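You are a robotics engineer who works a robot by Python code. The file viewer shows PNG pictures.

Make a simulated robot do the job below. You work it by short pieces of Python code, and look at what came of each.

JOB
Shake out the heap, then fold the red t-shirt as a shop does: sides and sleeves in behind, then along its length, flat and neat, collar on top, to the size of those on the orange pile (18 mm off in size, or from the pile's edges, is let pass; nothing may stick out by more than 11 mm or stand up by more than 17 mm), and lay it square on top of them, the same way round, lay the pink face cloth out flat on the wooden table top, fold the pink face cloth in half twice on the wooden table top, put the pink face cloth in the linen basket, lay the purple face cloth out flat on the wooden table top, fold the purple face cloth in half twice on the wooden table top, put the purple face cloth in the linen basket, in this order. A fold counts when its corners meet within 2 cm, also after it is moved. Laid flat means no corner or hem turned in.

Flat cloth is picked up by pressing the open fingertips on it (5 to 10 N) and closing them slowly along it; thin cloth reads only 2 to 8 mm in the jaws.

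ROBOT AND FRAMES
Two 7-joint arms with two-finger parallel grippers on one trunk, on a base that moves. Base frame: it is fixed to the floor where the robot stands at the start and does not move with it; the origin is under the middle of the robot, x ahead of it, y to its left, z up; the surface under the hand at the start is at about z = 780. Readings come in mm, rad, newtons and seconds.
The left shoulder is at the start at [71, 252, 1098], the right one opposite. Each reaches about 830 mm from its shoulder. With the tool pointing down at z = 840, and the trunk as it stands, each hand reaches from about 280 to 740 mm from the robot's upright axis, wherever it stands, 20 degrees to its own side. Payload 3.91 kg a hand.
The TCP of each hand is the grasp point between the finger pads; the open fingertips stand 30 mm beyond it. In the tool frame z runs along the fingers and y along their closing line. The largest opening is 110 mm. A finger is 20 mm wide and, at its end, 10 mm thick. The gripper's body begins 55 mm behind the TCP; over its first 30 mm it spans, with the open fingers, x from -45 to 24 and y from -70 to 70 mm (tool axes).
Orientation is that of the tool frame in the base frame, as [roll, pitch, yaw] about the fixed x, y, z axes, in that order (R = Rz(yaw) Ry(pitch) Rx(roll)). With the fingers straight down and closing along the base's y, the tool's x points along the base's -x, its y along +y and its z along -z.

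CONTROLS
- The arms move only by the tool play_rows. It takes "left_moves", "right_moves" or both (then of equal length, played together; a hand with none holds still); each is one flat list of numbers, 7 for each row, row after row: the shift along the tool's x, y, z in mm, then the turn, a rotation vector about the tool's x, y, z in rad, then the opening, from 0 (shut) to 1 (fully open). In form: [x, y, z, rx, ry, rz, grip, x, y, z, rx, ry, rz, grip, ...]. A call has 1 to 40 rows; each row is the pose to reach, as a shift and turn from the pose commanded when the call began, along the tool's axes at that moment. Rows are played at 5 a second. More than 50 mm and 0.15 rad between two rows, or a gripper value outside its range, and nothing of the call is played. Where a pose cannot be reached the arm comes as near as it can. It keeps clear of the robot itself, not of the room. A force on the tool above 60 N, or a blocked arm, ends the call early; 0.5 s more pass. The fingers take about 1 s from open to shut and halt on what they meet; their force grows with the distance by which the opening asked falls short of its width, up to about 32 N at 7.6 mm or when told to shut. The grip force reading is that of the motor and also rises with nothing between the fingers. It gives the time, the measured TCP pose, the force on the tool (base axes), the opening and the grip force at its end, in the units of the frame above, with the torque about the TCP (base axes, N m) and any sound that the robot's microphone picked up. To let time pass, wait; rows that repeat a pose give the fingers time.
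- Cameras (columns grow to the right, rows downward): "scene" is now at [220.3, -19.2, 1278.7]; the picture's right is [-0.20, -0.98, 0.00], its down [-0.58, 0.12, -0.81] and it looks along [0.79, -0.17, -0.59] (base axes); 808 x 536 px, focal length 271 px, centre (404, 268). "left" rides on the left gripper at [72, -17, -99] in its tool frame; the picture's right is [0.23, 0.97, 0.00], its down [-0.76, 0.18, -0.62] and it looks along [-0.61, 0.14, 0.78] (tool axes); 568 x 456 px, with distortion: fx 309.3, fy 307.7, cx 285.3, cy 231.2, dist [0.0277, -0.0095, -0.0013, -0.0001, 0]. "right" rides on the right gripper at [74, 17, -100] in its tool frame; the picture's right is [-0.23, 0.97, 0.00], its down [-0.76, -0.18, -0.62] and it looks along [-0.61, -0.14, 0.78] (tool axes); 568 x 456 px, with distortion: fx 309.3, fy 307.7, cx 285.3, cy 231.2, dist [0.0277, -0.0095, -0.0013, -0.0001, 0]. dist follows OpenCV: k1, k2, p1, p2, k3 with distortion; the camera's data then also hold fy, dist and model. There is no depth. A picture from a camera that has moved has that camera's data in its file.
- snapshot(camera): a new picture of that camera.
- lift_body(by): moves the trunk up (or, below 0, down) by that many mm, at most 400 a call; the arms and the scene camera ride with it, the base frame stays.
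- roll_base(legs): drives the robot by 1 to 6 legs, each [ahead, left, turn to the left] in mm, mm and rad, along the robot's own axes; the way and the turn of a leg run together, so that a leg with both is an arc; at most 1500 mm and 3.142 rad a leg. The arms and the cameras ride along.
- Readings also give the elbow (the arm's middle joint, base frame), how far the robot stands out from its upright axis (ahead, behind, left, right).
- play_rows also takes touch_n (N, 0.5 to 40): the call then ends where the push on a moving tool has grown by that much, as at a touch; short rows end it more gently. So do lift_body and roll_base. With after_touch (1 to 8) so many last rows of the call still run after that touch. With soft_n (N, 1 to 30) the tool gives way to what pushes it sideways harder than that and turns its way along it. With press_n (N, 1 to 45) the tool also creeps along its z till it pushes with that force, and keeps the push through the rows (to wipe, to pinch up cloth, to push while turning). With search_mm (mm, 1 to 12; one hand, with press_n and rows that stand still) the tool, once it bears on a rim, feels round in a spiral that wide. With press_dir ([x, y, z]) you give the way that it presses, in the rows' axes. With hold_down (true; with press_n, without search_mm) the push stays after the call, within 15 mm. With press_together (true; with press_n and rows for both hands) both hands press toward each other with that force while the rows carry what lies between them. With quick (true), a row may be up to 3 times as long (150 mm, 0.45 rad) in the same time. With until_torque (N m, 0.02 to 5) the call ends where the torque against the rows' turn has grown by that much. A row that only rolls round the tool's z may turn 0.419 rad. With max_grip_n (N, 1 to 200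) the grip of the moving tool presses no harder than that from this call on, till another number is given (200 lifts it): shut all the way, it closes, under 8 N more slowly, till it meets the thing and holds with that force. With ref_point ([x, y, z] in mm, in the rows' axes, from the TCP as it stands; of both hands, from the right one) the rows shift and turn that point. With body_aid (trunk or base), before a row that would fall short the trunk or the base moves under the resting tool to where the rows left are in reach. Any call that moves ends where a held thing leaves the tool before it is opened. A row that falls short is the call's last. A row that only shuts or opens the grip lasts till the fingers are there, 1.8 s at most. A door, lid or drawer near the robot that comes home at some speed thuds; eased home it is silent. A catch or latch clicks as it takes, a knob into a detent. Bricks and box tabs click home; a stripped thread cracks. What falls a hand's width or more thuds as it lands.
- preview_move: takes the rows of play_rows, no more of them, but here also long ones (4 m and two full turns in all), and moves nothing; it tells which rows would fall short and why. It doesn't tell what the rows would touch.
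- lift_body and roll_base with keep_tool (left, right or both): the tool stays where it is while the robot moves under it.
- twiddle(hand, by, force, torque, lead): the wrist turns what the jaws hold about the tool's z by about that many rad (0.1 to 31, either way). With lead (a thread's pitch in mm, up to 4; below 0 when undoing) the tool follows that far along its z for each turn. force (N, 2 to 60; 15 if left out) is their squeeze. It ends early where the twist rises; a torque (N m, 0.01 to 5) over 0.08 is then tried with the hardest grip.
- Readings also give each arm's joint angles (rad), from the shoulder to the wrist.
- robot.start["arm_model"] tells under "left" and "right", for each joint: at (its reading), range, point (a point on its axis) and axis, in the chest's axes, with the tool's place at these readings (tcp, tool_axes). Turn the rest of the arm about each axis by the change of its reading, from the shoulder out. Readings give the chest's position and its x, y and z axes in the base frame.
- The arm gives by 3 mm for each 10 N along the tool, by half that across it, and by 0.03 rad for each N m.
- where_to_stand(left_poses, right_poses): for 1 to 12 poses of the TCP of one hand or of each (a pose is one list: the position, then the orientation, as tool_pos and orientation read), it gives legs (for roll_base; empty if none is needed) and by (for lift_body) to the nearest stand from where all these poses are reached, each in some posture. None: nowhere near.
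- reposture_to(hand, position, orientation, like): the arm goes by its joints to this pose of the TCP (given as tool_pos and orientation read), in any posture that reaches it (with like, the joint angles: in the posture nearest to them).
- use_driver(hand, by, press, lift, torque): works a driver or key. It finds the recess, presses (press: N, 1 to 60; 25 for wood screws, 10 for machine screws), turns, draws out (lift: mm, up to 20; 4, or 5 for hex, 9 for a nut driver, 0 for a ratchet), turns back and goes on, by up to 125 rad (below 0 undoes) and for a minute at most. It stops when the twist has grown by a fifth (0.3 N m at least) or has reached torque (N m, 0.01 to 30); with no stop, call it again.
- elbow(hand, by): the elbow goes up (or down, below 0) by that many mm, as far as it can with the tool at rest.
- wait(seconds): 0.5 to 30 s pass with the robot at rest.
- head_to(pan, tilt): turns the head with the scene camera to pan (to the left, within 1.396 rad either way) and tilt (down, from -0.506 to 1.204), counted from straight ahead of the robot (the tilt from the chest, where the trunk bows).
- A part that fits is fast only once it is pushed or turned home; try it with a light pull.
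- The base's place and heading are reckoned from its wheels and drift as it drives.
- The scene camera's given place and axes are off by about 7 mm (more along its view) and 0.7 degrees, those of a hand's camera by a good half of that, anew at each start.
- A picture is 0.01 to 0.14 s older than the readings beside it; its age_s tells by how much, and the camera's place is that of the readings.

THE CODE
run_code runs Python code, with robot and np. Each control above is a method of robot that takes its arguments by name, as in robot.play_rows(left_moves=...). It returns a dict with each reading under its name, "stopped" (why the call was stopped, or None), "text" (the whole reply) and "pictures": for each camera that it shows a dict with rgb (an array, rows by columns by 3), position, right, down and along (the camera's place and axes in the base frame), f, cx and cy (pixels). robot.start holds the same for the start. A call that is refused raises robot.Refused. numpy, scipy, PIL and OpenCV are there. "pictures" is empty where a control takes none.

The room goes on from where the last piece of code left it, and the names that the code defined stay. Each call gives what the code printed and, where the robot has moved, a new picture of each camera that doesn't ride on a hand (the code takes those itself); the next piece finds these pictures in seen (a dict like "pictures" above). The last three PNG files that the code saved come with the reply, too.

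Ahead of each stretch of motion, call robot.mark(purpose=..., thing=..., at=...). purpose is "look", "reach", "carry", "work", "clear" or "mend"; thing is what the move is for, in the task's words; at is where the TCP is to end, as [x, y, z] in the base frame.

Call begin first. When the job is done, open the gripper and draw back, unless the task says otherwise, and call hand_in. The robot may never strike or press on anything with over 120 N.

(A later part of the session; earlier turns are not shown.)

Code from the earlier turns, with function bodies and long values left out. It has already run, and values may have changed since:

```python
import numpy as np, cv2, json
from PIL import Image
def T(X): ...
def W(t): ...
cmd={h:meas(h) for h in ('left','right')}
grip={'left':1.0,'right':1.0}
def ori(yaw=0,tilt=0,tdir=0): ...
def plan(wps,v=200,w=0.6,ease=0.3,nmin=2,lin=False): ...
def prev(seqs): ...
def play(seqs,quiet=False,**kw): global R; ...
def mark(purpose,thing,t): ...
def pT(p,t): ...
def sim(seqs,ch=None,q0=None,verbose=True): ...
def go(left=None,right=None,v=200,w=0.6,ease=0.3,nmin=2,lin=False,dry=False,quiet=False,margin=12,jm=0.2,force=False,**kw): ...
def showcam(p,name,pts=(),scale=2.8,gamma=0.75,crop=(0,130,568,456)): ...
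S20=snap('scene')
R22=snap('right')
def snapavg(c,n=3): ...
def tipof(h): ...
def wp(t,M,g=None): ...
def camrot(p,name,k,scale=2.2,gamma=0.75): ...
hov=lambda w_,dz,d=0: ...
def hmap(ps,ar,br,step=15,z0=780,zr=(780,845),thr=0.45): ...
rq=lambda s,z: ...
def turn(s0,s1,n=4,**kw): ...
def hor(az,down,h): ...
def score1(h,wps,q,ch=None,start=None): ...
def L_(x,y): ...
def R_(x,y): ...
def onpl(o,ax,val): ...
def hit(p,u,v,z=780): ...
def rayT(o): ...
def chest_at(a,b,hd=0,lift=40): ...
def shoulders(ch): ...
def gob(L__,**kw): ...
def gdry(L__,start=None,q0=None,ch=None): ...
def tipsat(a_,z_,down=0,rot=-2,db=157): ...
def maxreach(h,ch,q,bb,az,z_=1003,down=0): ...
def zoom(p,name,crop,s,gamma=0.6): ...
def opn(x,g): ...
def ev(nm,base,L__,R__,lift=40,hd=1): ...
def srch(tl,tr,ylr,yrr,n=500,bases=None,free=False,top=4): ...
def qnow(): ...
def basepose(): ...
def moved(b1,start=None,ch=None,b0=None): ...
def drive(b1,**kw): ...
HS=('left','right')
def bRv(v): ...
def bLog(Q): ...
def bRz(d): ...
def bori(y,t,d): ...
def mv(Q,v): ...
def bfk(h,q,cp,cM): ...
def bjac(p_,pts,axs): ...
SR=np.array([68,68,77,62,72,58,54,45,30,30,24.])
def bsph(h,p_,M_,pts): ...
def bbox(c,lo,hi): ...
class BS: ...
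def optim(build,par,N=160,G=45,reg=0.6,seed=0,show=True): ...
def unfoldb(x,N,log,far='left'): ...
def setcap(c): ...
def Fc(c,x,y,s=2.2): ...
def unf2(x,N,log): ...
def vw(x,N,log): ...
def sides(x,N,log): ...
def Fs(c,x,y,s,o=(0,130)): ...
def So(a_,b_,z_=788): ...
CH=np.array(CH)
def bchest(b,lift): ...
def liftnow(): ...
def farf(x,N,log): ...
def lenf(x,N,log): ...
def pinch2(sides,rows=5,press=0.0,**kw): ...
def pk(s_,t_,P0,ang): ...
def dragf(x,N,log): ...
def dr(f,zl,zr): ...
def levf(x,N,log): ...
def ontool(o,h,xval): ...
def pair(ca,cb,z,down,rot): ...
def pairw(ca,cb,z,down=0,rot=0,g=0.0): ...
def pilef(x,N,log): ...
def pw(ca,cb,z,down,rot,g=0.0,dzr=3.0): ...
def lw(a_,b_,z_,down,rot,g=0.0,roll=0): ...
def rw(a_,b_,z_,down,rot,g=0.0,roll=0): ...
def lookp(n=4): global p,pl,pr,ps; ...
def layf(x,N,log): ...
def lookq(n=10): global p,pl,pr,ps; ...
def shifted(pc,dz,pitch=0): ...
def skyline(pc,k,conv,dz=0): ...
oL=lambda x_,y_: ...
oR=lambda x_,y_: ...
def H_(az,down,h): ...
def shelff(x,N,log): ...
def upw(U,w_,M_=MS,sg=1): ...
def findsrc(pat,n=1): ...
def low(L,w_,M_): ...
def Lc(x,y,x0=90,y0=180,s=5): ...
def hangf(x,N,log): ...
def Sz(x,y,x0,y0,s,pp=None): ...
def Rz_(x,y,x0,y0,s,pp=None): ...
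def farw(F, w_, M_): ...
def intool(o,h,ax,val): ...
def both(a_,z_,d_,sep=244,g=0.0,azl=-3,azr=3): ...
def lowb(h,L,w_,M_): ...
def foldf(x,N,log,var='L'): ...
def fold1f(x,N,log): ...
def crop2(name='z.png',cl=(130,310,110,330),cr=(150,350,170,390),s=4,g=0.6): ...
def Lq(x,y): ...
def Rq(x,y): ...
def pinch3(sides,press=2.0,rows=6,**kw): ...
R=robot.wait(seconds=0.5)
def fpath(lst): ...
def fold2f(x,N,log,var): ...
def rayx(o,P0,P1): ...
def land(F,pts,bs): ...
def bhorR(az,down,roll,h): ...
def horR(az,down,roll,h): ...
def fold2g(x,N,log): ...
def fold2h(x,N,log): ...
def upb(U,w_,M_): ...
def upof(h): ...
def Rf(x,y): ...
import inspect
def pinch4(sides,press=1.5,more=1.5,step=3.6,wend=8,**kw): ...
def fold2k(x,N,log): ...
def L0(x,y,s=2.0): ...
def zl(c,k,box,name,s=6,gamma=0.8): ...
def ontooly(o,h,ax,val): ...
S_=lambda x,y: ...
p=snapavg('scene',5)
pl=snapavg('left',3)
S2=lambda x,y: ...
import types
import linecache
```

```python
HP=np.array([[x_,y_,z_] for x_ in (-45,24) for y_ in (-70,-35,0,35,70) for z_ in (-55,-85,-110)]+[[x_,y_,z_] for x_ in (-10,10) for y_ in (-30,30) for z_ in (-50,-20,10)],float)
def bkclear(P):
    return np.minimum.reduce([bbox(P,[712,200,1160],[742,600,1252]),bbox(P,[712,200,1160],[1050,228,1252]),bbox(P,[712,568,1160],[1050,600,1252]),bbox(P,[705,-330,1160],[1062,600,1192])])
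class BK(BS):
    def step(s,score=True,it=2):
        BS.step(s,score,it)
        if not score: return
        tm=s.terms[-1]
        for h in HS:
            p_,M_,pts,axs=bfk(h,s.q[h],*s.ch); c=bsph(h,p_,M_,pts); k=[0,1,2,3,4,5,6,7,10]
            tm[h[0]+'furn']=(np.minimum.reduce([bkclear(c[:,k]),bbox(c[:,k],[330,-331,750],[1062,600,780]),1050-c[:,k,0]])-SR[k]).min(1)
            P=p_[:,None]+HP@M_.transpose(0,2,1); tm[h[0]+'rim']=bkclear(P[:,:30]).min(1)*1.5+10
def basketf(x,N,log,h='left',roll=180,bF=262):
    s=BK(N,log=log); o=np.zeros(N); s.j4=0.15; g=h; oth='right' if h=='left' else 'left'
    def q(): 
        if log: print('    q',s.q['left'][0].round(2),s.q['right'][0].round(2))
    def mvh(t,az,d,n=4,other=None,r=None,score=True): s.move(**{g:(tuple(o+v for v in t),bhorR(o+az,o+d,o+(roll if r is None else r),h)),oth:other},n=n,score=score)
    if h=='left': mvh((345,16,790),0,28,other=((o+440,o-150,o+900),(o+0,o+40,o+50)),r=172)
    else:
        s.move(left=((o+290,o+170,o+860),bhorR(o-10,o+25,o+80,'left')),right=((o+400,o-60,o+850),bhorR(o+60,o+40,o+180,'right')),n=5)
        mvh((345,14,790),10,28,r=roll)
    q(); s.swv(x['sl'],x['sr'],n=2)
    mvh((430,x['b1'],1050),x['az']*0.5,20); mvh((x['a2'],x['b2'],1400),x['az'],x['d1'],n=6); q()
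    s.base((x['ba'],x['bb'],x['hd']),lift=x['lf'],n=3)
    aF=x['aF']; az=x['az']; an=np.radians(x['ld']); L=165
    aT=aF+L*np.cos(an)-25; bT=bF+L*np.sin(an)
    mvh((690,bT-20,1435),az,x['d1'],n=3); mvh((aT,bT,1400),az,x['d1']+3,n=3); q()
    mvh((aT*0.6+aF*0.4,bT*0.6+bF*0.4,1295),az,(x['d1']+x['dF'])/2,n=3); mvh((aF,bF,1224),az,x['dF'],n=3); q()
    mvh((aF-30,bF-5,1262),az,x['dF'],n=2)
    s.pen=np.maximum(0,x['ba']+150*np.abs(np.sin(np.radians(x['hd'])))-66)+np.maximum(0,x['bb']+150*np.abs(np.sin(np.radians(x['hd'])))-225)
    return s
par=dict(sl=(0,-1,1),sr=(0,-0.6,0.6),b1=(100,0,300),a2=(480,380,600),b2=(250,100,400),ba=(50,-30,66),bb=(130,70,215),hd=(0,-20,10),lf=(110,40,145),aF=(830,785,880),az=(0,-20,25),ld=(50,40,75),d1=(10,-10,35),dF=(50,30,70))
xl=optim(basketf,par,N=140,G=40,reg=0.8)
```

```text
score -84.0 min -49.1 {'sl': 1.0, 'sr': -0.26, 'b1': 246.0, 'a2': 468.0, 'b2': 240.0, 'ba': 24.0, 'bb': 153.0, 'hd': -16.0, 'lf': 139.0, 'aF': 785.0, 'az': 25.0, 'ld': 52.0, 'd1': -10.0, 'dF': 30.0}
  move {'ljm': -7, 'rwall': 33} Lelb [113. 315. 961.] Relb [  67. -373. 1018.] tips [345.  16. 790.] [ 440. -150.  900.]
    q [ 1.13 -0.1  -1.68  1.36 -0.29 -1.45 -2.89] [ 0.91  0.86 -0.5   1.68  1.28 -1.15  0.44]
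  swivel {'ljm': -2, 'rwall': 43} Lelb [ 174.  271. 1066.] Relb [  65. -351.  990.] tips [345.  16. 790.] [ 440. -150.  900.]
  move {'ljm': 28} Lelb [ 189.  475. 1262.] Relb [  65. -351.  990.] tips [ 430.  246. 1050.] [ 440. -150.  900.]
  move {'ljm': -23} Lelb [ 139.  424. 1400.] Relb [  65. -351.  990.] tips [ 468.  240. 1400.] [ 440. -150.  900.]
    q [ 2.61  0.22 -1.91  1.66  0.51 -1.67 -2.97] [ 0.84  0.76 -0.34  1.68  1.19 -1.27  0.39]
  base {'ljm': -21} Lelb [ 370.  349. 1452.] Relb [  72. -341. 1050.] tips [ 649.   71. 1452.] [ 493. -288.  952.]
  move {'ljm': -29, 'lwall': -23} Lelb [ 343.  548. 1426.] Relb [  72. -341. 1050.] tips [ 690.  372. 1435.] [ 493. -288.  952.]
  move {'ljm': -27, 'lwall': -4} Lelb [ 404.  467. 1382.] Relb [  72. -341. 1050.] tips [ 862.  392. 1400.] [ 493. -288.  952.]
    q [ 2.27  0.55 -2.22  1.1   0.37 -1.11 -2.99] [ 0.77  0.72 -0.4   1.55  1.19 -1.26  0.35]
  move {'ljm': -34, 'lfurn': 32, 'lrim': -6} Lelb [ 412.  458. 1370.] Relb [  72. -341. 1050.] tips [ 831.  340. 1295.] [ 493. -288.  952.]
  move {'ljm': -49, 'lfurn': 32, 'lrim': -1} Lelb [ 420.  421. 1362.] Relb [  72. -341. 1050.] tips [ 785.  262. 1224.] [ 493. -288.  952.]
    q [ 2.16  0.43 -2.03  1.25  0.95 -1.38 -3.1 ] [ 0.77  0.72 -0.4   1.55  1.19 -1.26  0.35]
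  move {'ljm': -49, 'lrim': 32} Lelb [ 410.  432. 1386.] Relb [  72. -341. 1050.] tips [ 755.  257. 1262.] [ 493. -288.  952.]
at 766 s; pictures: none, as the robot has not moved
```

```python
def basketf(x,N,log,h='right',roll=180,bF=262):
    s=BK(N,log=log); o=np.zeros(N); s.j4=0.15
    def q(): 
        if log: print('    q',s.q['left'][0].round(2),s.q['right'][0].round(2))
    def mvh(t,az,d,n=4,r=None,score=True,left=None): s.move(right=(tuple(o+v for v in t),bhorR(o+az,o+d,o+(roll if r is None else r),h)),left=left,n=n,score=score)
    mvh((420,-50,860),70,45,r=180 if roll==180 else (120 if roll==0 else 240),left=((o+315,o+150,o+860),bhorR(o-5,o+20,o+100,'left')),n=5)
    s.swv(x['sl'],x['sr'],n=2)
    mvh((372,14,815),x['az0'],28,n=6,left=((o+330,o+260,o+900),bhorR(o-15,o+20,o+40,'left')))
    mvh((342,12,790),x['az0'],28,n=2); q()
    mvh((430,x['b1'],1050),x['az0']*0.5+x['az']*0.5,20); s.swv(0,x['sr2'],n=2); mvh((x['a2'],x['b2'],1400),x['az']-x['hd'],x['d1'],n=6); q()
    s.base((x['ba'],x['bb'],x['hd']),lift=x['lf'],n=3)
    aF=x['aF']; az=x['az']; an=np.radians(x['ld']); L=165
    aT=aF+L*np.cos(an)-25; bT=bF+L*np.sin(an)
    mvh((690,bT-80,1435),az,x['d1'],n=3); mvh((aT,bT,1400),az,x['d1']+3,n=3); q()
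    mvh((aT*0.6+aF*0.4,bT*0.6+bF*0.4,1295),az,(x['d1']+x['dF'])/2,n=3); mvh((aF,bF,1224),az,x['dF'],n=3); q()
    mvh((aF-25,bF-15,1262),az,x['dF'],n=2)
    s.pen=np.maximum(0,x['ba']+150*np.abs(np.sin(np.radians(x['hd'])))-66)+np.maximum(0,x['bb']+150*np.abs(np.sin(np.radians(x['hd'])))-225)
    return s
par=dict(sl=(0,-1,1),sr=(0,-1.5,1.0),sr2=(0,-1,1),az0=(25,5,45),b1=(20,-60,150),a2=(480,380,600),b2=(50,-100,250),ba=(40,-30,66),bb=(170,70,215),hd=(10,-5,30),lf=(110,40,145),aF=(830,785,880),az=(30,0,55),ld=(60,45,85),d1=(10,-10,35),dF=(50,30,70))
for rl in (180,0):
    print('roll',rl); x_=optim(lambda x,N,log:basketf(x,N,log,roll=rl),par,N=140,G=40,reg=0.8)
```

```text
roll 180
score 21.3 min 38.4 {'sl': -1.0, 'sr': 0.34, 'sr2': 0.15, 'az0': 24.0, 'b1': 1.0, 'a2': 492.0, 'b2': 37.0, 'ba': -2.0, 'bb': 154.0, 'hd': 27.0, 'lf': 111.0, 'aF': 785.0, 'az': 45.0, 'ld': 75.0, 'd1': 4.0, 'dF': 57.0}
  move {} Lelb [ 51. 471. 929.] Relb [  86. -319.  977.] tips [315. 150. 860.] [420. -50. 860.]
  swivel {} Lelb [-81. 401. 866.] Relb [  96. -344. 1010.] tips [315. 150. 860.] [420. -50. 860.]
  move {} Lelb [-122.  461.  876.] Relb [ -49. -252.  885.] tips [330. 260. 900.] [372.  14. 815.]
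  move {} Lelb [-122.  461.  876.] Relb [ -82. -253.  882.] tips [330. 260. 900.] [342.  12. 790.]
    q [ 0.27  0.33 -0.45  2.23 -0.1  -0.82 -1.9 ] [ 0.27  0.4  -0.52  1.98 -0.07 -0.67  1.99]
  move {} Lelb [-122.  461.  876.] Relb [  81. -312.  967.] tips [330. 260. 900.] [ 430.    1. 1050.]
  swivel {} Lelb [-122.  461.  876.] Relb [  86. -329.  985.] tips [330. 260. 900.] [ 430.    1. 1050.]
  move {} Lelb [-122.  461.  876.] Relb [ 237. -199. 1161.] tips [330. 260. 900.] [ 492.   37. 1400.]
    q [ 0.27  0.33 -0.45  2.23 -0.1  -0.82 -1.9 ] [ 1.73  0.29 -0.55  1.8   0.4  -1.4   2.12]
  base {'lwall': 38} Lelb [-119.  486.  903.] Relb [ 464.   18. 1189.] tips [376. 483. 924.] [ 614.  344. 1424.]
  move {'lwall': 38} Lelb [-119.  486.  903.] Relb [ 467.   11. 1206.] tips [376. 483. 924.] [ 690.  341. 1435.]
  move {'lwall': 38, 'rjm': 42} Lelb [-119.  486.  903.] Relb [ 431.   95. 1288.] tips [376. 483. 924.] [ 803.  421. 1400.]
    q [ 0.24  0.34 -0.46  2.19 -0.08 -0.81 -1.89] [ 1.96  0.04 -0.57  0.51  0.73 -0.66  1.51]
  move {'lwall': 38} Lelb [-119.  486.  903.] Relb [ 454.   55. 1252.] tips [376. 483. 924.] [ 796.  358. 1295.]
  move {'lwall': 38, 'rjm': 42, 'rrim': 37} Lelb [-119.  486.  903.] Relb [ 455.   41. 1280.] tips [376. 483. 924.] [ 785.  262. 1224.]
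    q [ 0.24  0.34 -0.46  2.19 -0.08 -0.81 -1.89] [ 1.95  0.23 -0.65  0.51  0.84 -1.51  1.39]
  move {'lwall': 38, 'rjm': 41} Lelb [-119.  486.  903.] Relb [ 462.   19. 1276.] tips [376. 483. 924.] [ 760.  247. 1262.]
roll 0
score 22.9 min 42.2 {'sl': -1.0, 'sr': 0.28, 'sr2': 0.42, 'az0': 24.0, 'b1': 25.0, 'a2': 505.0, 'b2': 65.0, 'ba': -3.0, 'bb': 149.0, 'hd': 27.0, 'lf': 112.0, 'aF': 785.0, 'az': 17.0, 'ld': 78.0, 'd1': -5.0, 'dF': 55.0}
  move {} Lelb [ 51. 471. 929.] Relb [  88. -324.  983.] tips [315. 150. 860.] [420. -50. 860.]
  swivel {} Lelb [-81. 401. 866.] Relb [  96. -344. 1010.] tips [315. 150. 860.] [420. -50. 860.]
  move {} Lelb [-122.  461.  876.] Relb [  46. -332.  960.] tips [330. 260. 900.] [372.  14. 815.]
  move {} Lelb [-122.  461.  876.] Relb [  21. -334.  949.] tips [330. 260. 900.] [342.  12. 790.]
    q [ 0.27  0.33 -0.45  2.23 -0.1  -0.82 -1.9 ] [ 0.68  0.73 -1.11  1.98 -0.35 -0.78 -0.38]
  move {} Lelb [-122.  461.  876.] Relb [ 133. -321. 1027.] tips [330. 260. 900.] [ 430.   25. 1050.]
  swivel {} Lelb [-122.  461.  876.] Relb [ 150. -340. 1080.] tips [330. 260. 900.] [ 430.   25. 1050.]
  move {} Lelb [-122.  461.  876.] Relb [ 240. -167. 1239.] tips [330. 260. 900.] [ 505.   65. 1400.]
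    q [ 0.27  0.33 -0.45  2.23 -0.1  -0.82 -1.9 ] [ 2.01  0.22 -1.12  1.62 -0.   -1.62 -0.47]
  base {'lwall': 43} Lelb [-120.  481.  905.] Relb [ 452.   46. 1270.] tips [375. 478. 925.] [ 614.  370. 1425.]
  move {'lwall': 43} Lelb [-120.  481.  905.] Relb [ 463.   10. 1267.] tips [375. 478. 925.] [ 690.  343. 1435.]
  move {'lwall': 43, 'rjm': 40} Lelb [-120.  481.  905.] Relb [ 408.  125. 1293.] tips [375. 478. 925.] [ 794.  423. 1400.]
    q [ 0.23  0.34 -0.46  2.18 -0.08 -0.81 -1.89] [ 2.01 -0.05 -1.14  0.52  0.04 -0.78 -0.48]
  move {'lwall': 43, 'rrim': 43} Lelb [-120.  481.  905.] Relb [ 446.   65. 1261.] tips [375. 478. 925.] [ 791.  359. 1295.]
  move {'lwall': 43, 'rrim': 42} Lelb [-120.  481.  905.] Relb [ 453.   41. 1275.] tips [375. 478. 925.] [ 785.  262. 1224.]
    q [ 0.23  0.34 -0.46  2.18 -0.08 -0.81 -1.89] [ 1.94  0.23 -0.91  0.66  0.77 -1.51 -1.12]
  move {'lwall': 43, 'rjm': 43} Lelb [-120.  481.  905.] Relb [ 458.   19. 1282.] tips [375. 478. 925.] [ 760.  247. 1262.]
at 766 s; pictures: none, as the robot has not moved
```

```python
zoom(p,'z.png',(270,330,590,500),3.5,0.55)
camrot(pl,'l.png',-1,2.2,0.55)
pics=[(k,v) for k,v in globals().items() if isinstance(v,dict) and 'rgb' in v]
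print([(k,v['rgb'].shape[1],T(v['position']).round().tolist()) for k,v in pics])
print([ (c,T(v['position']).round()) for c,v in robot.start['pictures'].items()])
```

```text
[('S', 808, [215.0, 53.0, 1279.0]), ('S1', 808, [184.0, 42.0, 1237.0]), ('L2', 568, [373.0, 124.0, 1096.0]), ('L3', 568, [394.0, 235.0, 1039.0]), ('S3', 808, [236.0, 81.0, 1265.0]), ('p', 808, [13.0, 114.0, 1363.0]), ('p0', 808, [235.0, 126.0, 1304.0]), ('p1', 568, [766.0, 79.0, 922.0]), ('S4', 808, [236.0, 78.0, 1265.0]), ('R4', 568, [367.0, -243.0, 1102.0]), ('S5', 808, [185.0, -15.0, 1296.0]), ('p2', 568, [766.0, 79.0, 922.0]), ('pl', 568, [235.0, -48.0, 873.0]), ('pr', 568, [383.0, -68.0, 908.0]), ('S6', 808, [134.0, 193.0, 1427.0]), ('L5', 568, [388.0, 308.0, 963.0]), ('L6', 568, [409.0, 318.0, 902.0]), ('S7', 808, [132.0, 193.0, 1428.0]), ('R7', 568, [402.0, 38.0, 1040.0]), ('L7', 568, [418.0, 263.0, 1374.0]), ('R8', 568, [425.0, -87.0, 896.0]), ('S8', 808, [132.0, 194.0, 1428.0]), ('R8f', 568, [425.0, -87.0, 896.0]), ('S9', 808, [132.0, 194.0, 1428.0]), ('R9', 568, [425.0, -87.0, 896.0]), ('S10', 808, [131.0, 94.0, 1429.0]), ('L10', 568, [422.0, 72.0, 867.0]), ('R10', 568, [396.0, -133.0, 1040.0]), ('L11', 568, [435.0, 173.0, 1006.0]), ('S11', 808, [132.0, 94.0, 1428.0]), ('R11', 568, [396.0, -133.0, 1040.0]), ('R12', 568, [500.0, 84.0, 940.0]), ('L12', 568, [410.0, 317.0, 967.0]), ('R13', 568, [513.0, 96.0, 898.0]), ('R14', 568, [516.0, 61.0, 953.0]), ('L14', 568, [410.0, 317.0, 967.0]), ('L15', 568, [527.0, 255.0, 921.0]), ('R15', 568, [538.0, 11.0, 947.0]), ('L16', 568, [522.0, 230.0, 914.0]), ('L17', 568, [522.0, 226.0, 883.0]), ('L18', 568, [486.0, 320.0, 1008.0]), ('S18', 808, [131.0, 94.0, 1429.0]), ('S19', 808, [131.0, 94.0, 1429.0]), ('L19', 568, [440.0, 308.0, 1278.0]), ('R19', 568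, [448.0, 38.0, 1313.0]), ('S20', 808, [-120.0, 135.0, 1429.0]), ('S21', 808, [-120.0, 136.0, 1429.0]), ('R21', 568, [198.0, 72.0, 1314.0]), ('S22', 808, [-120.0, 136.0, 1429.0]), ('R22', 568, [260.0, 62.0, 1080.0]), ('S23', 808, [155.0, 136.0, 1429.0]), ('L23', 568, [490.0, 360.0, 1045.0]), ('R23', 568, [534.0, 59.0, 1081.0]), ('S24', 808, [242.0, 137.0, 1310.0]), ('L24', 568, [600.0, 371.0, 1036.0]), ('ps', 808, [130.0, 105.0, 1390.0]), ('S25', 808, [242.0, 137.0, 1310.0]), ('L25', 568, [700.0, 374.0, 905.0]), ('R25', 568, [739.0, 81.0, 922.0]), ('S26', 808, [242.0, 137.0, 1310.0]), ('L26', 568, [728.0, 375.0, 904.0]), ('R26', 568, [766.0, 79.0, 922.0]), ('S27', 808, [243.0, 137.0, 1309.0]), ('L27', 568, [563.0, 383.0, 953.0]), ('R27', 568, [561.0, -67.0, 954.0]), ('c2', 568, [671.0, 418.0, 902.0]), ('cL27', 568, [555.0, 381.0, 955.0]), ('cS27', 808, [238.0, 132.0, 1302.0]), ('cL23', 568, [484.0, 365.0, 1049.0]), ('R28', 568, [605.0, -7.0, 924.0]), ('cR27', 568, [565.0, -65.0, 951.0]), ('L28', 568, [293.0, -13.0, 956.0]), ('R29', 568, [641.0, -118.0, 899.0]), ('R30', 568, [643.0, -121.0, 873.0]), ('L30', 568, [289.0, -13.0, 909.0]), ('R31', 568, [618.0, -78.0, 918.0]), ('L31', 568, [289.0, 13.0, 938.0]), ('S31', 808, [214.0, 81.0, 1303.0]), ('R32', 568, [628.0, 196.0, 888.0]), ('L32', 568, [286.0, 128.0, 922.0]), ('S32', 808, [235.0, 126.0, 1304.0]), ('R33', 568, [627.0, 173.0, 886.0]), ('L33', 568, [286.0, 138.0, 920.0]), ('S33', 808, [235.0, 126.0, 1304.0]), ('R34', 568, [589.0, 115.0, 940.0]), ('S34', 808, [235.0, 126.0, 1304.0]), ('L34', 568, [339.0, 152.0, 961.0]), ('R35', 568, [537.0, 100.0, 933.0]), ('pl0', 568, [301.0, 259.0, 974.0]), ('c3', 568, [558.0, 330.0, 984.0]), ('c4', 568, [562.0, 266.0, 976.0]), ('c5', 568, [574.0, 220.0, 954.0]), ('c6', 568, [658.0,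 175.0, 883.0]), ('c7', 568, [607.0, 250.0, 965.0]), ('c8', 568, [637.0, 49.0, 916.0]), ('c9', 568, [579.0, 380.0, 969.0]), ('c10', 568, [564.0, 354.0, 1013.0]), ('pr0', 568, [406.0, 20.0, 965.0]), ('PLp', 568, [622.0, 373.0, 978.0]), ('PRp', 568, [612.0, 57.0, 981.0]), ('pl8', 568, [767.0, 478.0, 892.0]), ('pr8', 568, [800.0, 162.0, 869.0]), ('PL1', 568, [669.0, 485.0, 881.0]), ('PR1', 568, [672.0, 147.0, 872.0]), ('PL2', 568, [668.0, 485.0, 979.0]), ('PR2', 568, [671.0, 148.0, 970.0]), ('pq', 568, [671.0, 148.0, 965.0]), ('PR2c', 568, [671.0, 148.0, 961.0]), ('PR1c', 568, [672.0, 147.0, 865.0]), ('PSa', 808, [130.0, 104.0, 1390.0]), ('p_flat', 808, [164.0, 106.0, 1390.0])]
[('scene', array([ 215.,   53., 1279.])), ('right', array([ 431., -192., 1102.])), ('left', array([ 320.,  154., 1096.]))]
at 766 s; pictures: z.png, l.png
```

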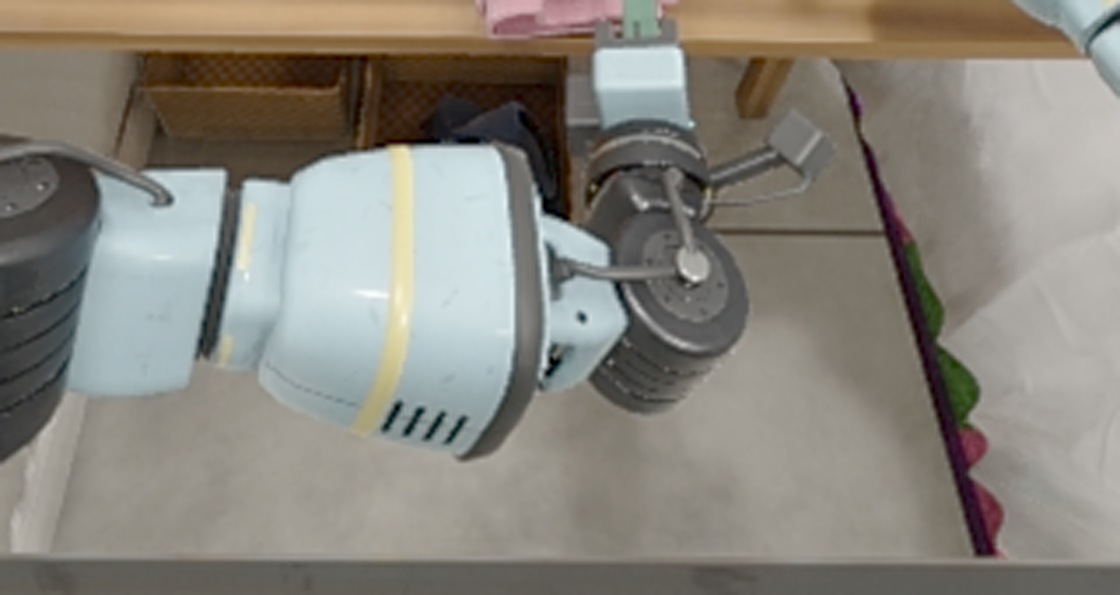

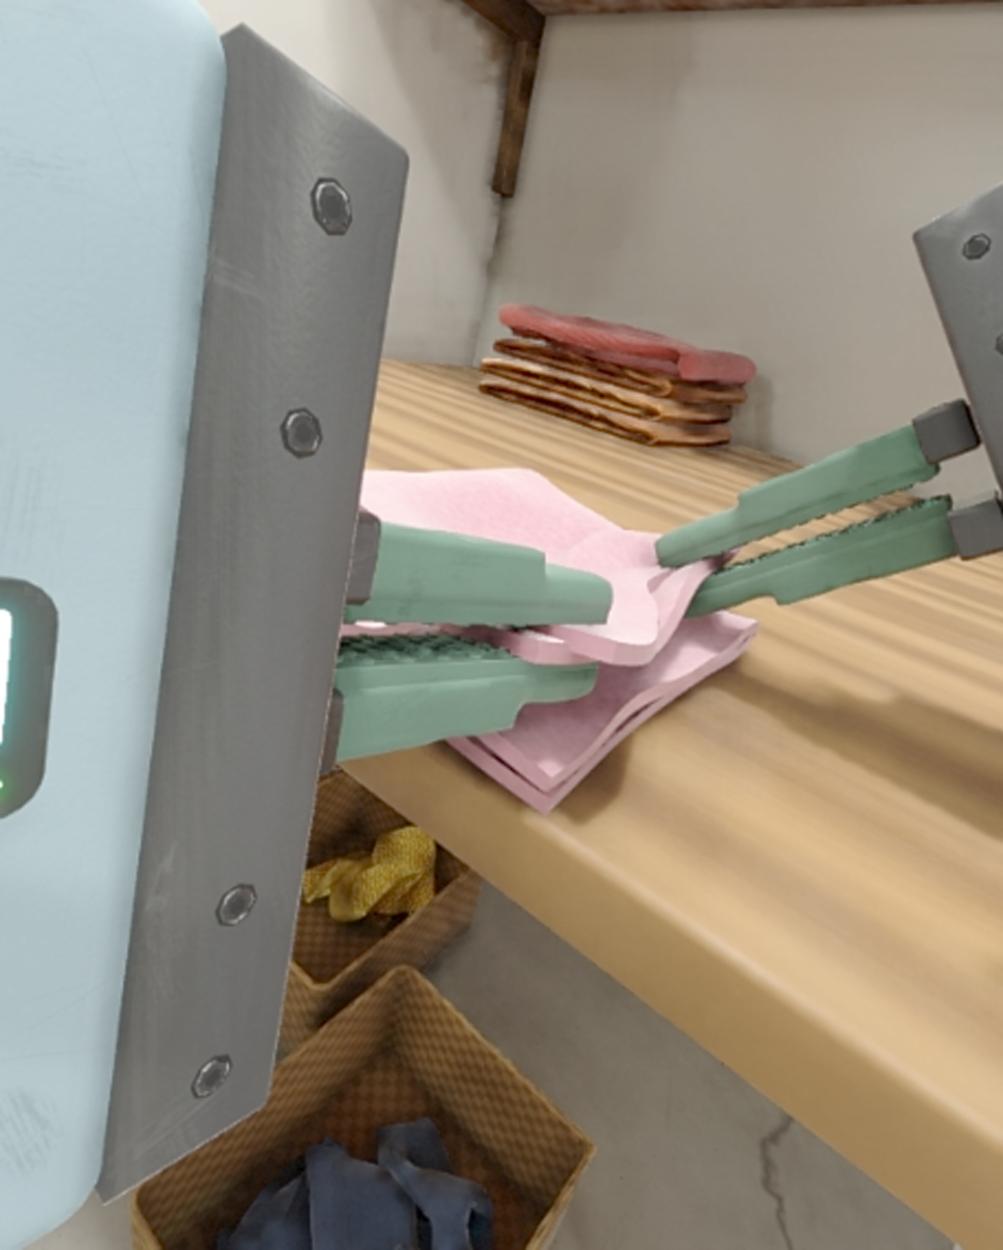

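```python
def sees(c,t):
    u,v=pT(c,t); d=np.dot(W(t)-np.array(c['position']),c['along']); return d>0 and 0<u<c['rgb'].shape[1] and 0<v<c['rgb'].shape[0]
cand=[k for k,v in pics if v['rgb'].shape[1]==568 and sees(v,(T(v['position'])[0]*0+250,100,200))]
print(cand)
ims=[cv2.resize((255*(globals()[k]['rgb']/255.)**0.6).astype(np.uint8),(426,342)) for k in cand[:9]]
while len(ims)<9: ims.append(np.zeros((342,426,3),np.uint8))
Image.fromarray(np.vstack([np.hstack(ims[i:i+3]) for i in (0,3,6)])).save('m.png')
zoom(S20,'z.png',(200,230,620,536),2.8,0.6)
```

```text
['R22']
at 766 s; pictures: m.png, z.png
```

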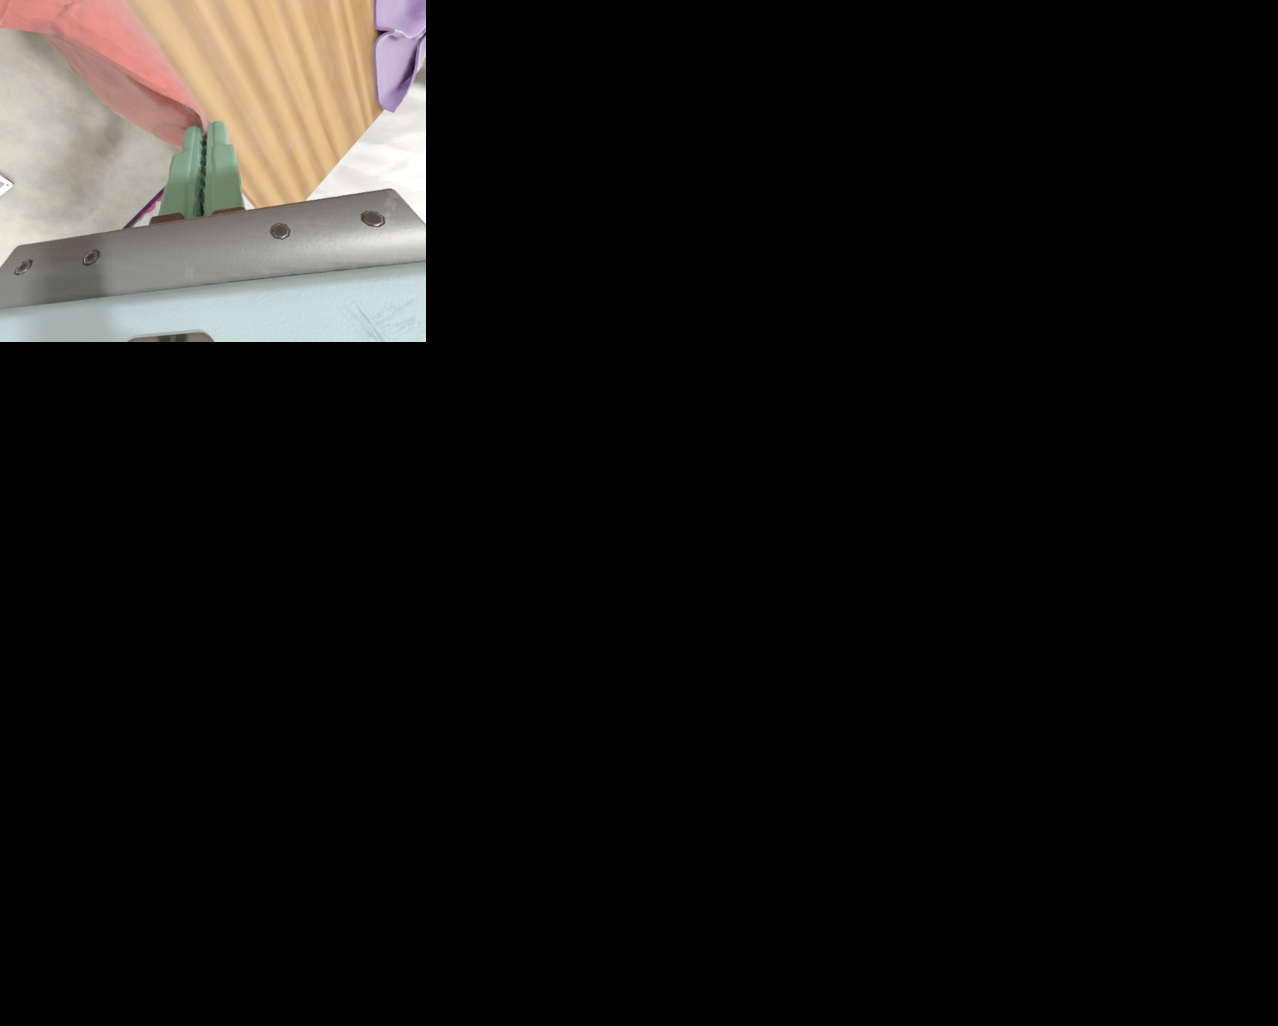

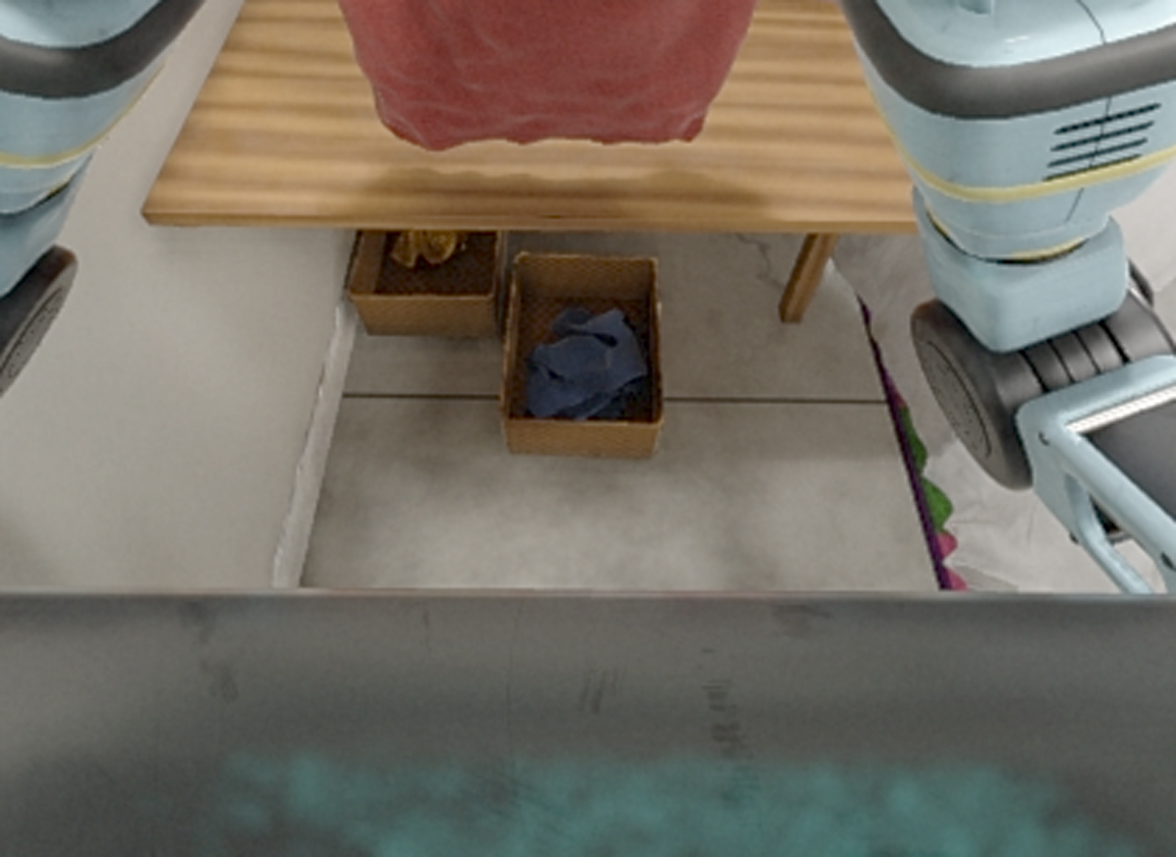

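```python
S20_=lambda x,y:(S20,200+(x+0.5)/2.8-0.5,230+(y+0.5)/2.8-0.5)
print(onpl(S20_(510,452),2,0),onpl(S20_(655,457),2,0),'rim',[onpl(S20_(660,420),2,z_) for z_ in (180,220,260)],'wall',onpl(S20_(300,588),2,0),'drape',onpl(S20_(940,588),2,0),'strut',onpl(S20_(792,320),0,1045))
zoom(R22,'z.png',(0,180,120,320),7,0.8)
print(onpl((R22,17,247),2,300),onpl((R22,17,247),2,0),onpl((R22,17,247),2,600))
```

```text
[389.5 255.7   0. ] [384.5  -7.9   0. ] rim [array([379.5,  -1.6, 180. ]), array([363.5,   2.7, 220. ]), array([347.5,   7.1, 260. ])] wall [171.2 581.9   0. ] drape [ 185.8 -458.4    0. ] strut [1045.  -525.4 -702.9]
[-28.2   7.  300. ] [-139.1  -14.2    0. ] [ 82.8  28.2 600. ]
at 766 s; pictures: z.png
```

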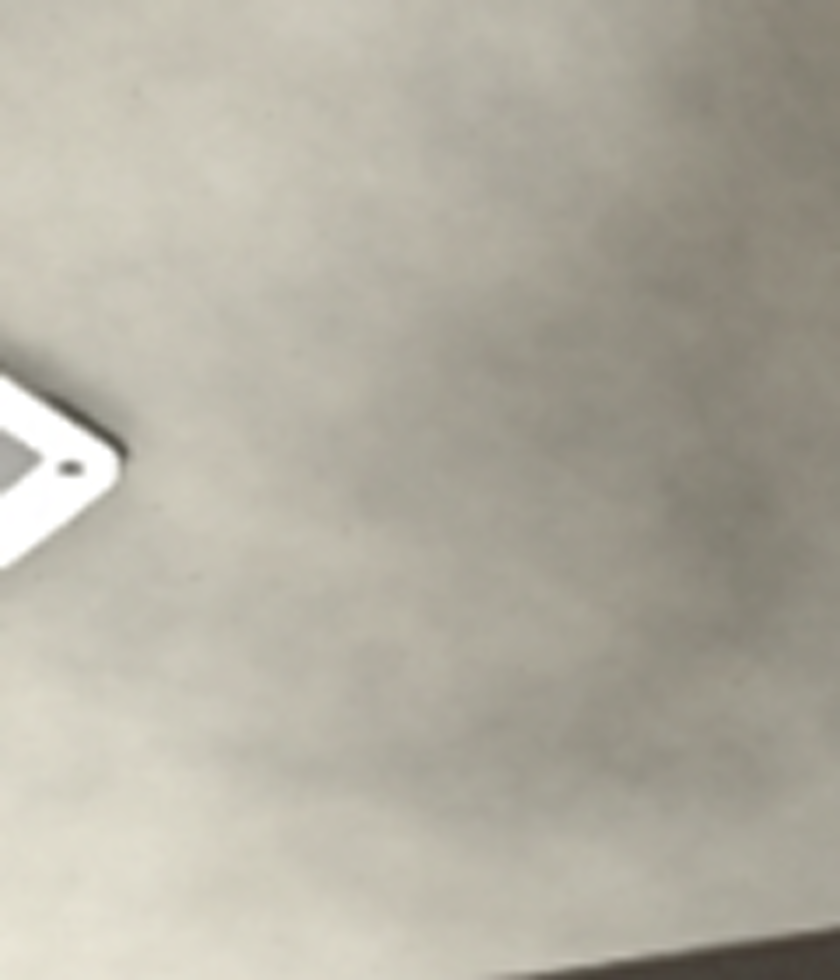

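```python
def basketS(x,N,log,bF=278):
    s=BK(N,log=log); o=np.zeros(N); s.j4=0.05
    def q(): 
        if log: print('    q',s.q['left'][0].round(2),s.q['right'][0].round(2))
    def mvh(t,az,d,r,n=4,score=True,right=None): s.move(left=(tuple(o+v for v in t),bhorR(o+az,o+d,o+r,'left')),right=right,n=n,score=score)
    mvh((345,16,790),-4,20,160,right=((o+x['ra'],o+x['rb'],o+880),(o+0,o+40,o+50)),score=False); q()
    mvh((400,120,1030),-10,30,90,n=5); s.swv(x['sl'],x['sr'],n=2)
    mvh((x['a2'],x['b2'],1400),x['az']-x['hd'],x['d1'],90,n=6); q()
    s.base((x['ba'],x['bb'],x['hd']),lift=x['lf'],n=3)
    aF=x['aF']; az=x['az']; bT=bF+160; aT=aF+x['da']
    mvh((700,bT-30,1450),az,x['d1'],90,n=3); mvh((aT,bT,1410),az,x['d1']+3,90,n=3); q()
    mvh((aT*0.6+aF*0.4,bT*0.6+bF*0.4,1295),az,(x['d1']+x['dF'])/2,100,n=3); mvh((aF,bF,x['zF']),az+x['daz'],x['dF'],x['rF'],n=3); q()
    mvh((aF-25,bF,x['zF']+35),az+x['daz'],x['dF'],x['rF'],n=2)
    s.pen=np.maximum(0,x['ba']+150*np.abs(np.sin(np.radians(x['hd'])))-80)+np.maximum(0,x['bb']+150*np.abs(np.sin(np.radians(x['hd'])))-225)
    return s
par=dict(ra=(430,380,520),rb=(-100,-200,0),sl=(-0.3,-1.2,1),sr=(0,-0.6,0.6),a2=(480,380,600),b2=(250,100,400),ba=(50,-30,80),bb=(130,70,215),hd=(0,-20,10),lf=(110,40,145),aF=(870,855,900),da=(0,-15,40),az=(0,-20,15),daz=(-10,-25,5),d1=(15,-10,35),dF=(38,20,60),zF=(1228,1222,1250),rF=(110,90,140))
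xl=optim(basketS,par,N=140,G=45,reg=0.8)
```

```text
score 18.9 min 30.5 {'ra': 434.0, 'rb': -94.0, 'sl': -0.18, 'sr': -0.06, 'a2': 503.0, 'b2': 263.0, 'ba': 65.0, 'bb': 144.0, 'hd': -2.0, 'lf': 126.0, 'aF': 863.0, 'da': 0.0, 'az': 15.0, 'daz': -7.0, 'd1': -1.0, 'dF': 43.0, 'zF': 1241.0, 'rF': 90.0}
    q [ 1.09 -0.07 -1.72  1.36 -0.48 -1.39 -2.63] [ 0.92  0.78 -0.58  1.73  1.14 -1.12  0.56]
  move {} Lelb [129. 400. 974.] Relb [  77. -351. 1000.] tips [ 400.  120. 1030.] [434. -94. 880.]
  swivel {} Lelb [113. 380. 956.] Relb [  76. -346.  993.] tips [ 400.  120. 1030.] [434. -94. 880.]
  move {'ljm': 31} Lelb [ 213.  379. 1159.] Relb [  76. -346.  993.] tips [ 503.  263. 1400.] [434. -94. 880.]
    q [ 1.74  0.04 -0.65  1.61 -0.28 -1.57 -2.48] [ 0.9   0.76 -0.54  1.73  1.13 -1.14  0.55]
  base {} Lelb [ 429.  380. 1207.] Relb [ 241. -323. 1040.] tips [ 728.  236. 1439.] [ 626. -114.  919.]
  move {'lwall': 31} Lelb [ 411.  494. 1184.] Relb [ 241. -323. 1040.] tips [ 700.  408. 1450.] [ 626. -114.  919.]
  move {'lwall': 37} Lelb [ 424.  458. 1223.] Relb [ 241. -323. 1040.] tips [ 863.  438. 1410.] [ 626. -114.  919.]
    q [ 1.67  0.27 -0.49  1.06 -0.08 -1.   -2.57] [ 0.84  0.73 -0.59  1.63  1.14 -1.13  0.51]
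  move {'ljm': 30} Lelb [ 427.  425. 1206.] Relb [ 241. -323. 1040.] tips [ 863.  374. 1295.] [ 626. -114.  919.]
  move {'ljm': 28, 'lrim': 30} Lelb [ 419.  333. 1296.] Relb [ 241. -323. 1040.] tips [ 863.  278. 1241.] [ 626. -114.  919.]
    q [ 1.89 -0.11 -0.47  0.35  0.18 -1.22 -2.69] [ 0.84  0.73 -0.59  1.63  1.14 -1.13  0.51]
  move {'ljm': 33} Lelb [ 425.  350. 1278.] Relb [ 241. -323. 1040.] tips [ 838.  278. 1276.] [ 626. -114.  919.]
at 766 s; pictures: none, as the robot has not moved
```

```python
def lowof(h):
    M_=cmd[h][1]; return tipof(h)-np.sign(M_[2,1])*M_[:,1]*2.5
Mr=cmd['right'][1]; Ml=cmd['left'][1]; Lr=lowof('right'); Ll=lowof('left'); hold=wp(tipof('left'),Ml,0)
rw_=[lowb('right',Lr,20,Mr),lowb('right',Lr+[2,-26,5],24,Mr),wp((444,-45,845),ori(3,45,75),0.25),wp((440,-70,865),ori(1,42,62),0.3),wp((436,-94,880),ori(0,40,50),0.35)]
lw_=[hold,hold,lowb('left',Ll,18,Ml),lowb('left',Ll+[1,-38,1],20,Ml),lowb('left',Ll+[-12,-46,8],24,horR(-6,15,162,'left'))]
s=go(left=lw_,right=rw_,v=55,w=0.5,dry=True)
```

```text
sim left ikerr 0.2 jm 0.21 j2 {'table': (64, 'body')} q [ 1.13 -0.17 -1.73  1.27 -0.52 -1.39 -2.67] elb [111. 290. 964.]
  sim right ikerr 0.1 jm 0.58 j6 {'curtain': (59, 'elbow'), 'table': (44, 'body')} q [ 0.92  0.75 -0.57  1.72  1.13 -1.14  0.55] elb [  78. -347.  995.]
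  arm-arm 64
16 rows: every row is in reach
at 766 s; pictures: scene
```

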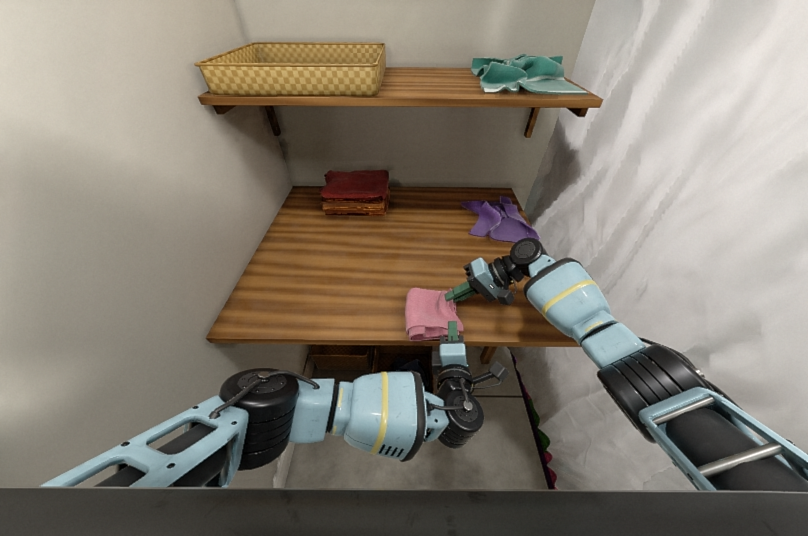

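```python
def chain(segs,dry=False,quiet=False,margin=12,jm=0.15,**kw):
    """segs: list of dicts: left/right -> waypoints (planned, with v,w,ease,lin) or rows=True for plain rows"""
    hs=[h for h in HS if any(h in sg for sg in segs)]; oc=dict(cmd); og=dict(grip); out={h:[] for h in hs}
    try:
        for sg in segs:
            wps={h:sg[h] for h in hs if h in sg}
            s=wps if sg.get('rows') else plan(wps,sg.get('v',200),sg.get('w',0.6),sg.get('ease',0.3),1,sg.get('lin',False))
            n=max(len(x) for x in s.values())
            for h in hs:
                x=[(a_[0],a_[1],grip[h] if a_[2] is None else a_[2]) for a_ in s.get(h,[])]
                x+=[x[-1] if x else (cmd[h][0],cmd[h][1],grip[h])]*(n-len(x)); out[h]+=x; cmd[h]=x[-1][:2]; grip[h]=x[-1][2]
    finally: cmd.update(oc); grip.update(og)
    worst,qs,jw=sim(out,verbose=dry or not quiet)
    pv=prev(out) if len(out[hs[0]])<=40 else 'every row is in reach (not asked)'
    if dry: print(len(out[hs[0]]),'rows',pv); return out
    if worst<margin or jw<jm or 'every row is in reach' not in pv: raise RuntimeError((worst,jw,pv))
    return play(out,quiet,**kw)
def openrows(h,L,M_,ws):
    """opening with the lower finger staying: the arm is one row ahead of the jaws"""
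    return [lowb(h,L,w_,M_)[:2]+(g_/110,) for w_,g_ in zip(list(ws)+[ws[-1]],[0]+list(ws))]
mark('clear','pink face cloth',(436,-94,900))
chain([dict(right=openrows('right',Lr,Mr,[14,20]),rows=True),
       dict(right=[lowb('right',Lr+[2,-26,5],22,Mr),wp((444,-45,845),ori(3,45,75),0.25)],v=70,ease=0.15),
       dict(left=openrows('left',Ll,Ml,[13,17]),right=[wp((442,-55,853),ori(2,44,70),0.28),wp((441,-63,860),ori(2,43,66),0.3),wp((440,-70,865),ori(1,42,62),0.3)],rows=True),
       dict(left=[lowb('left',Ll+[1,-38,1],17,Ml),lowb('left',Ll+[-10,-44,6],20,horR(-6,15,162,'left'))],right=[wp((437,-85,875),ori(0,41,54),0.33),wp((436,-90,878),ori(0,40,51),0.35)],v=55,ease=0.2)])
robot.wait(seconds=0.8)
p=snapavg('scene',5); pr=snapavg('right',3); pl=snapavg('left',3)
showcam(pr,'r.png',crop=(0,0,568,456),scale=2)
camrot(pl,'l.png',-1,2.2,0.8)
zoom(p,'z.png',(385,265,485,355),11,0.8)
```

```text
sim left ikerr 0.2 jm 0.21 j2 {'table': (64, 'body')} q [ 1.13 -0.17 -1.73  1.26 -0.52 -1.38 -2.66] elb [110. 290. 963.]
  sim right ikerr 0.2 jm 0.59 j6 {'curtain': (61, 'elbow'), 'table': (44, 'body')} q [ 0.92  0.74 -0.57  1.71  1.14 -1.14  0.55] elb [  79. -344.  994.]
  arm-arm 64
left joints allow a turn about the tool's z of: [0.698, -2.094]|right joints allow a turn about the tool's z of: [3.142, -3.665]|stops so far: 6
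t 770.1 stopped None
  left [327.6 -24.  829.6] z [ 0.96 -0.09 -0.26] y [-0.28 -0.28 -0.92] w 20.5 gf 0.1 F [ 0.4 -2.4 -0.8] elb [110. 289. 963.] q [ 1.13 -0.17 -1.73  1.26 -0.52 -1.38 -2.66]
  right [ 423.3 -105.9  901.1] z [ 0.4   0.5  -0.77] y [-0.11  0.86  0.5 ] w 38.2 gf 0.0 F [ 0.8  0.3 -0.3] elb [  79. -346.  996.] q [ 0.92  0.75 -0.58  1.71  1.14 -1.13  0.55]
at 771 s; pictures: scene, r.png, l.png, z.png
```

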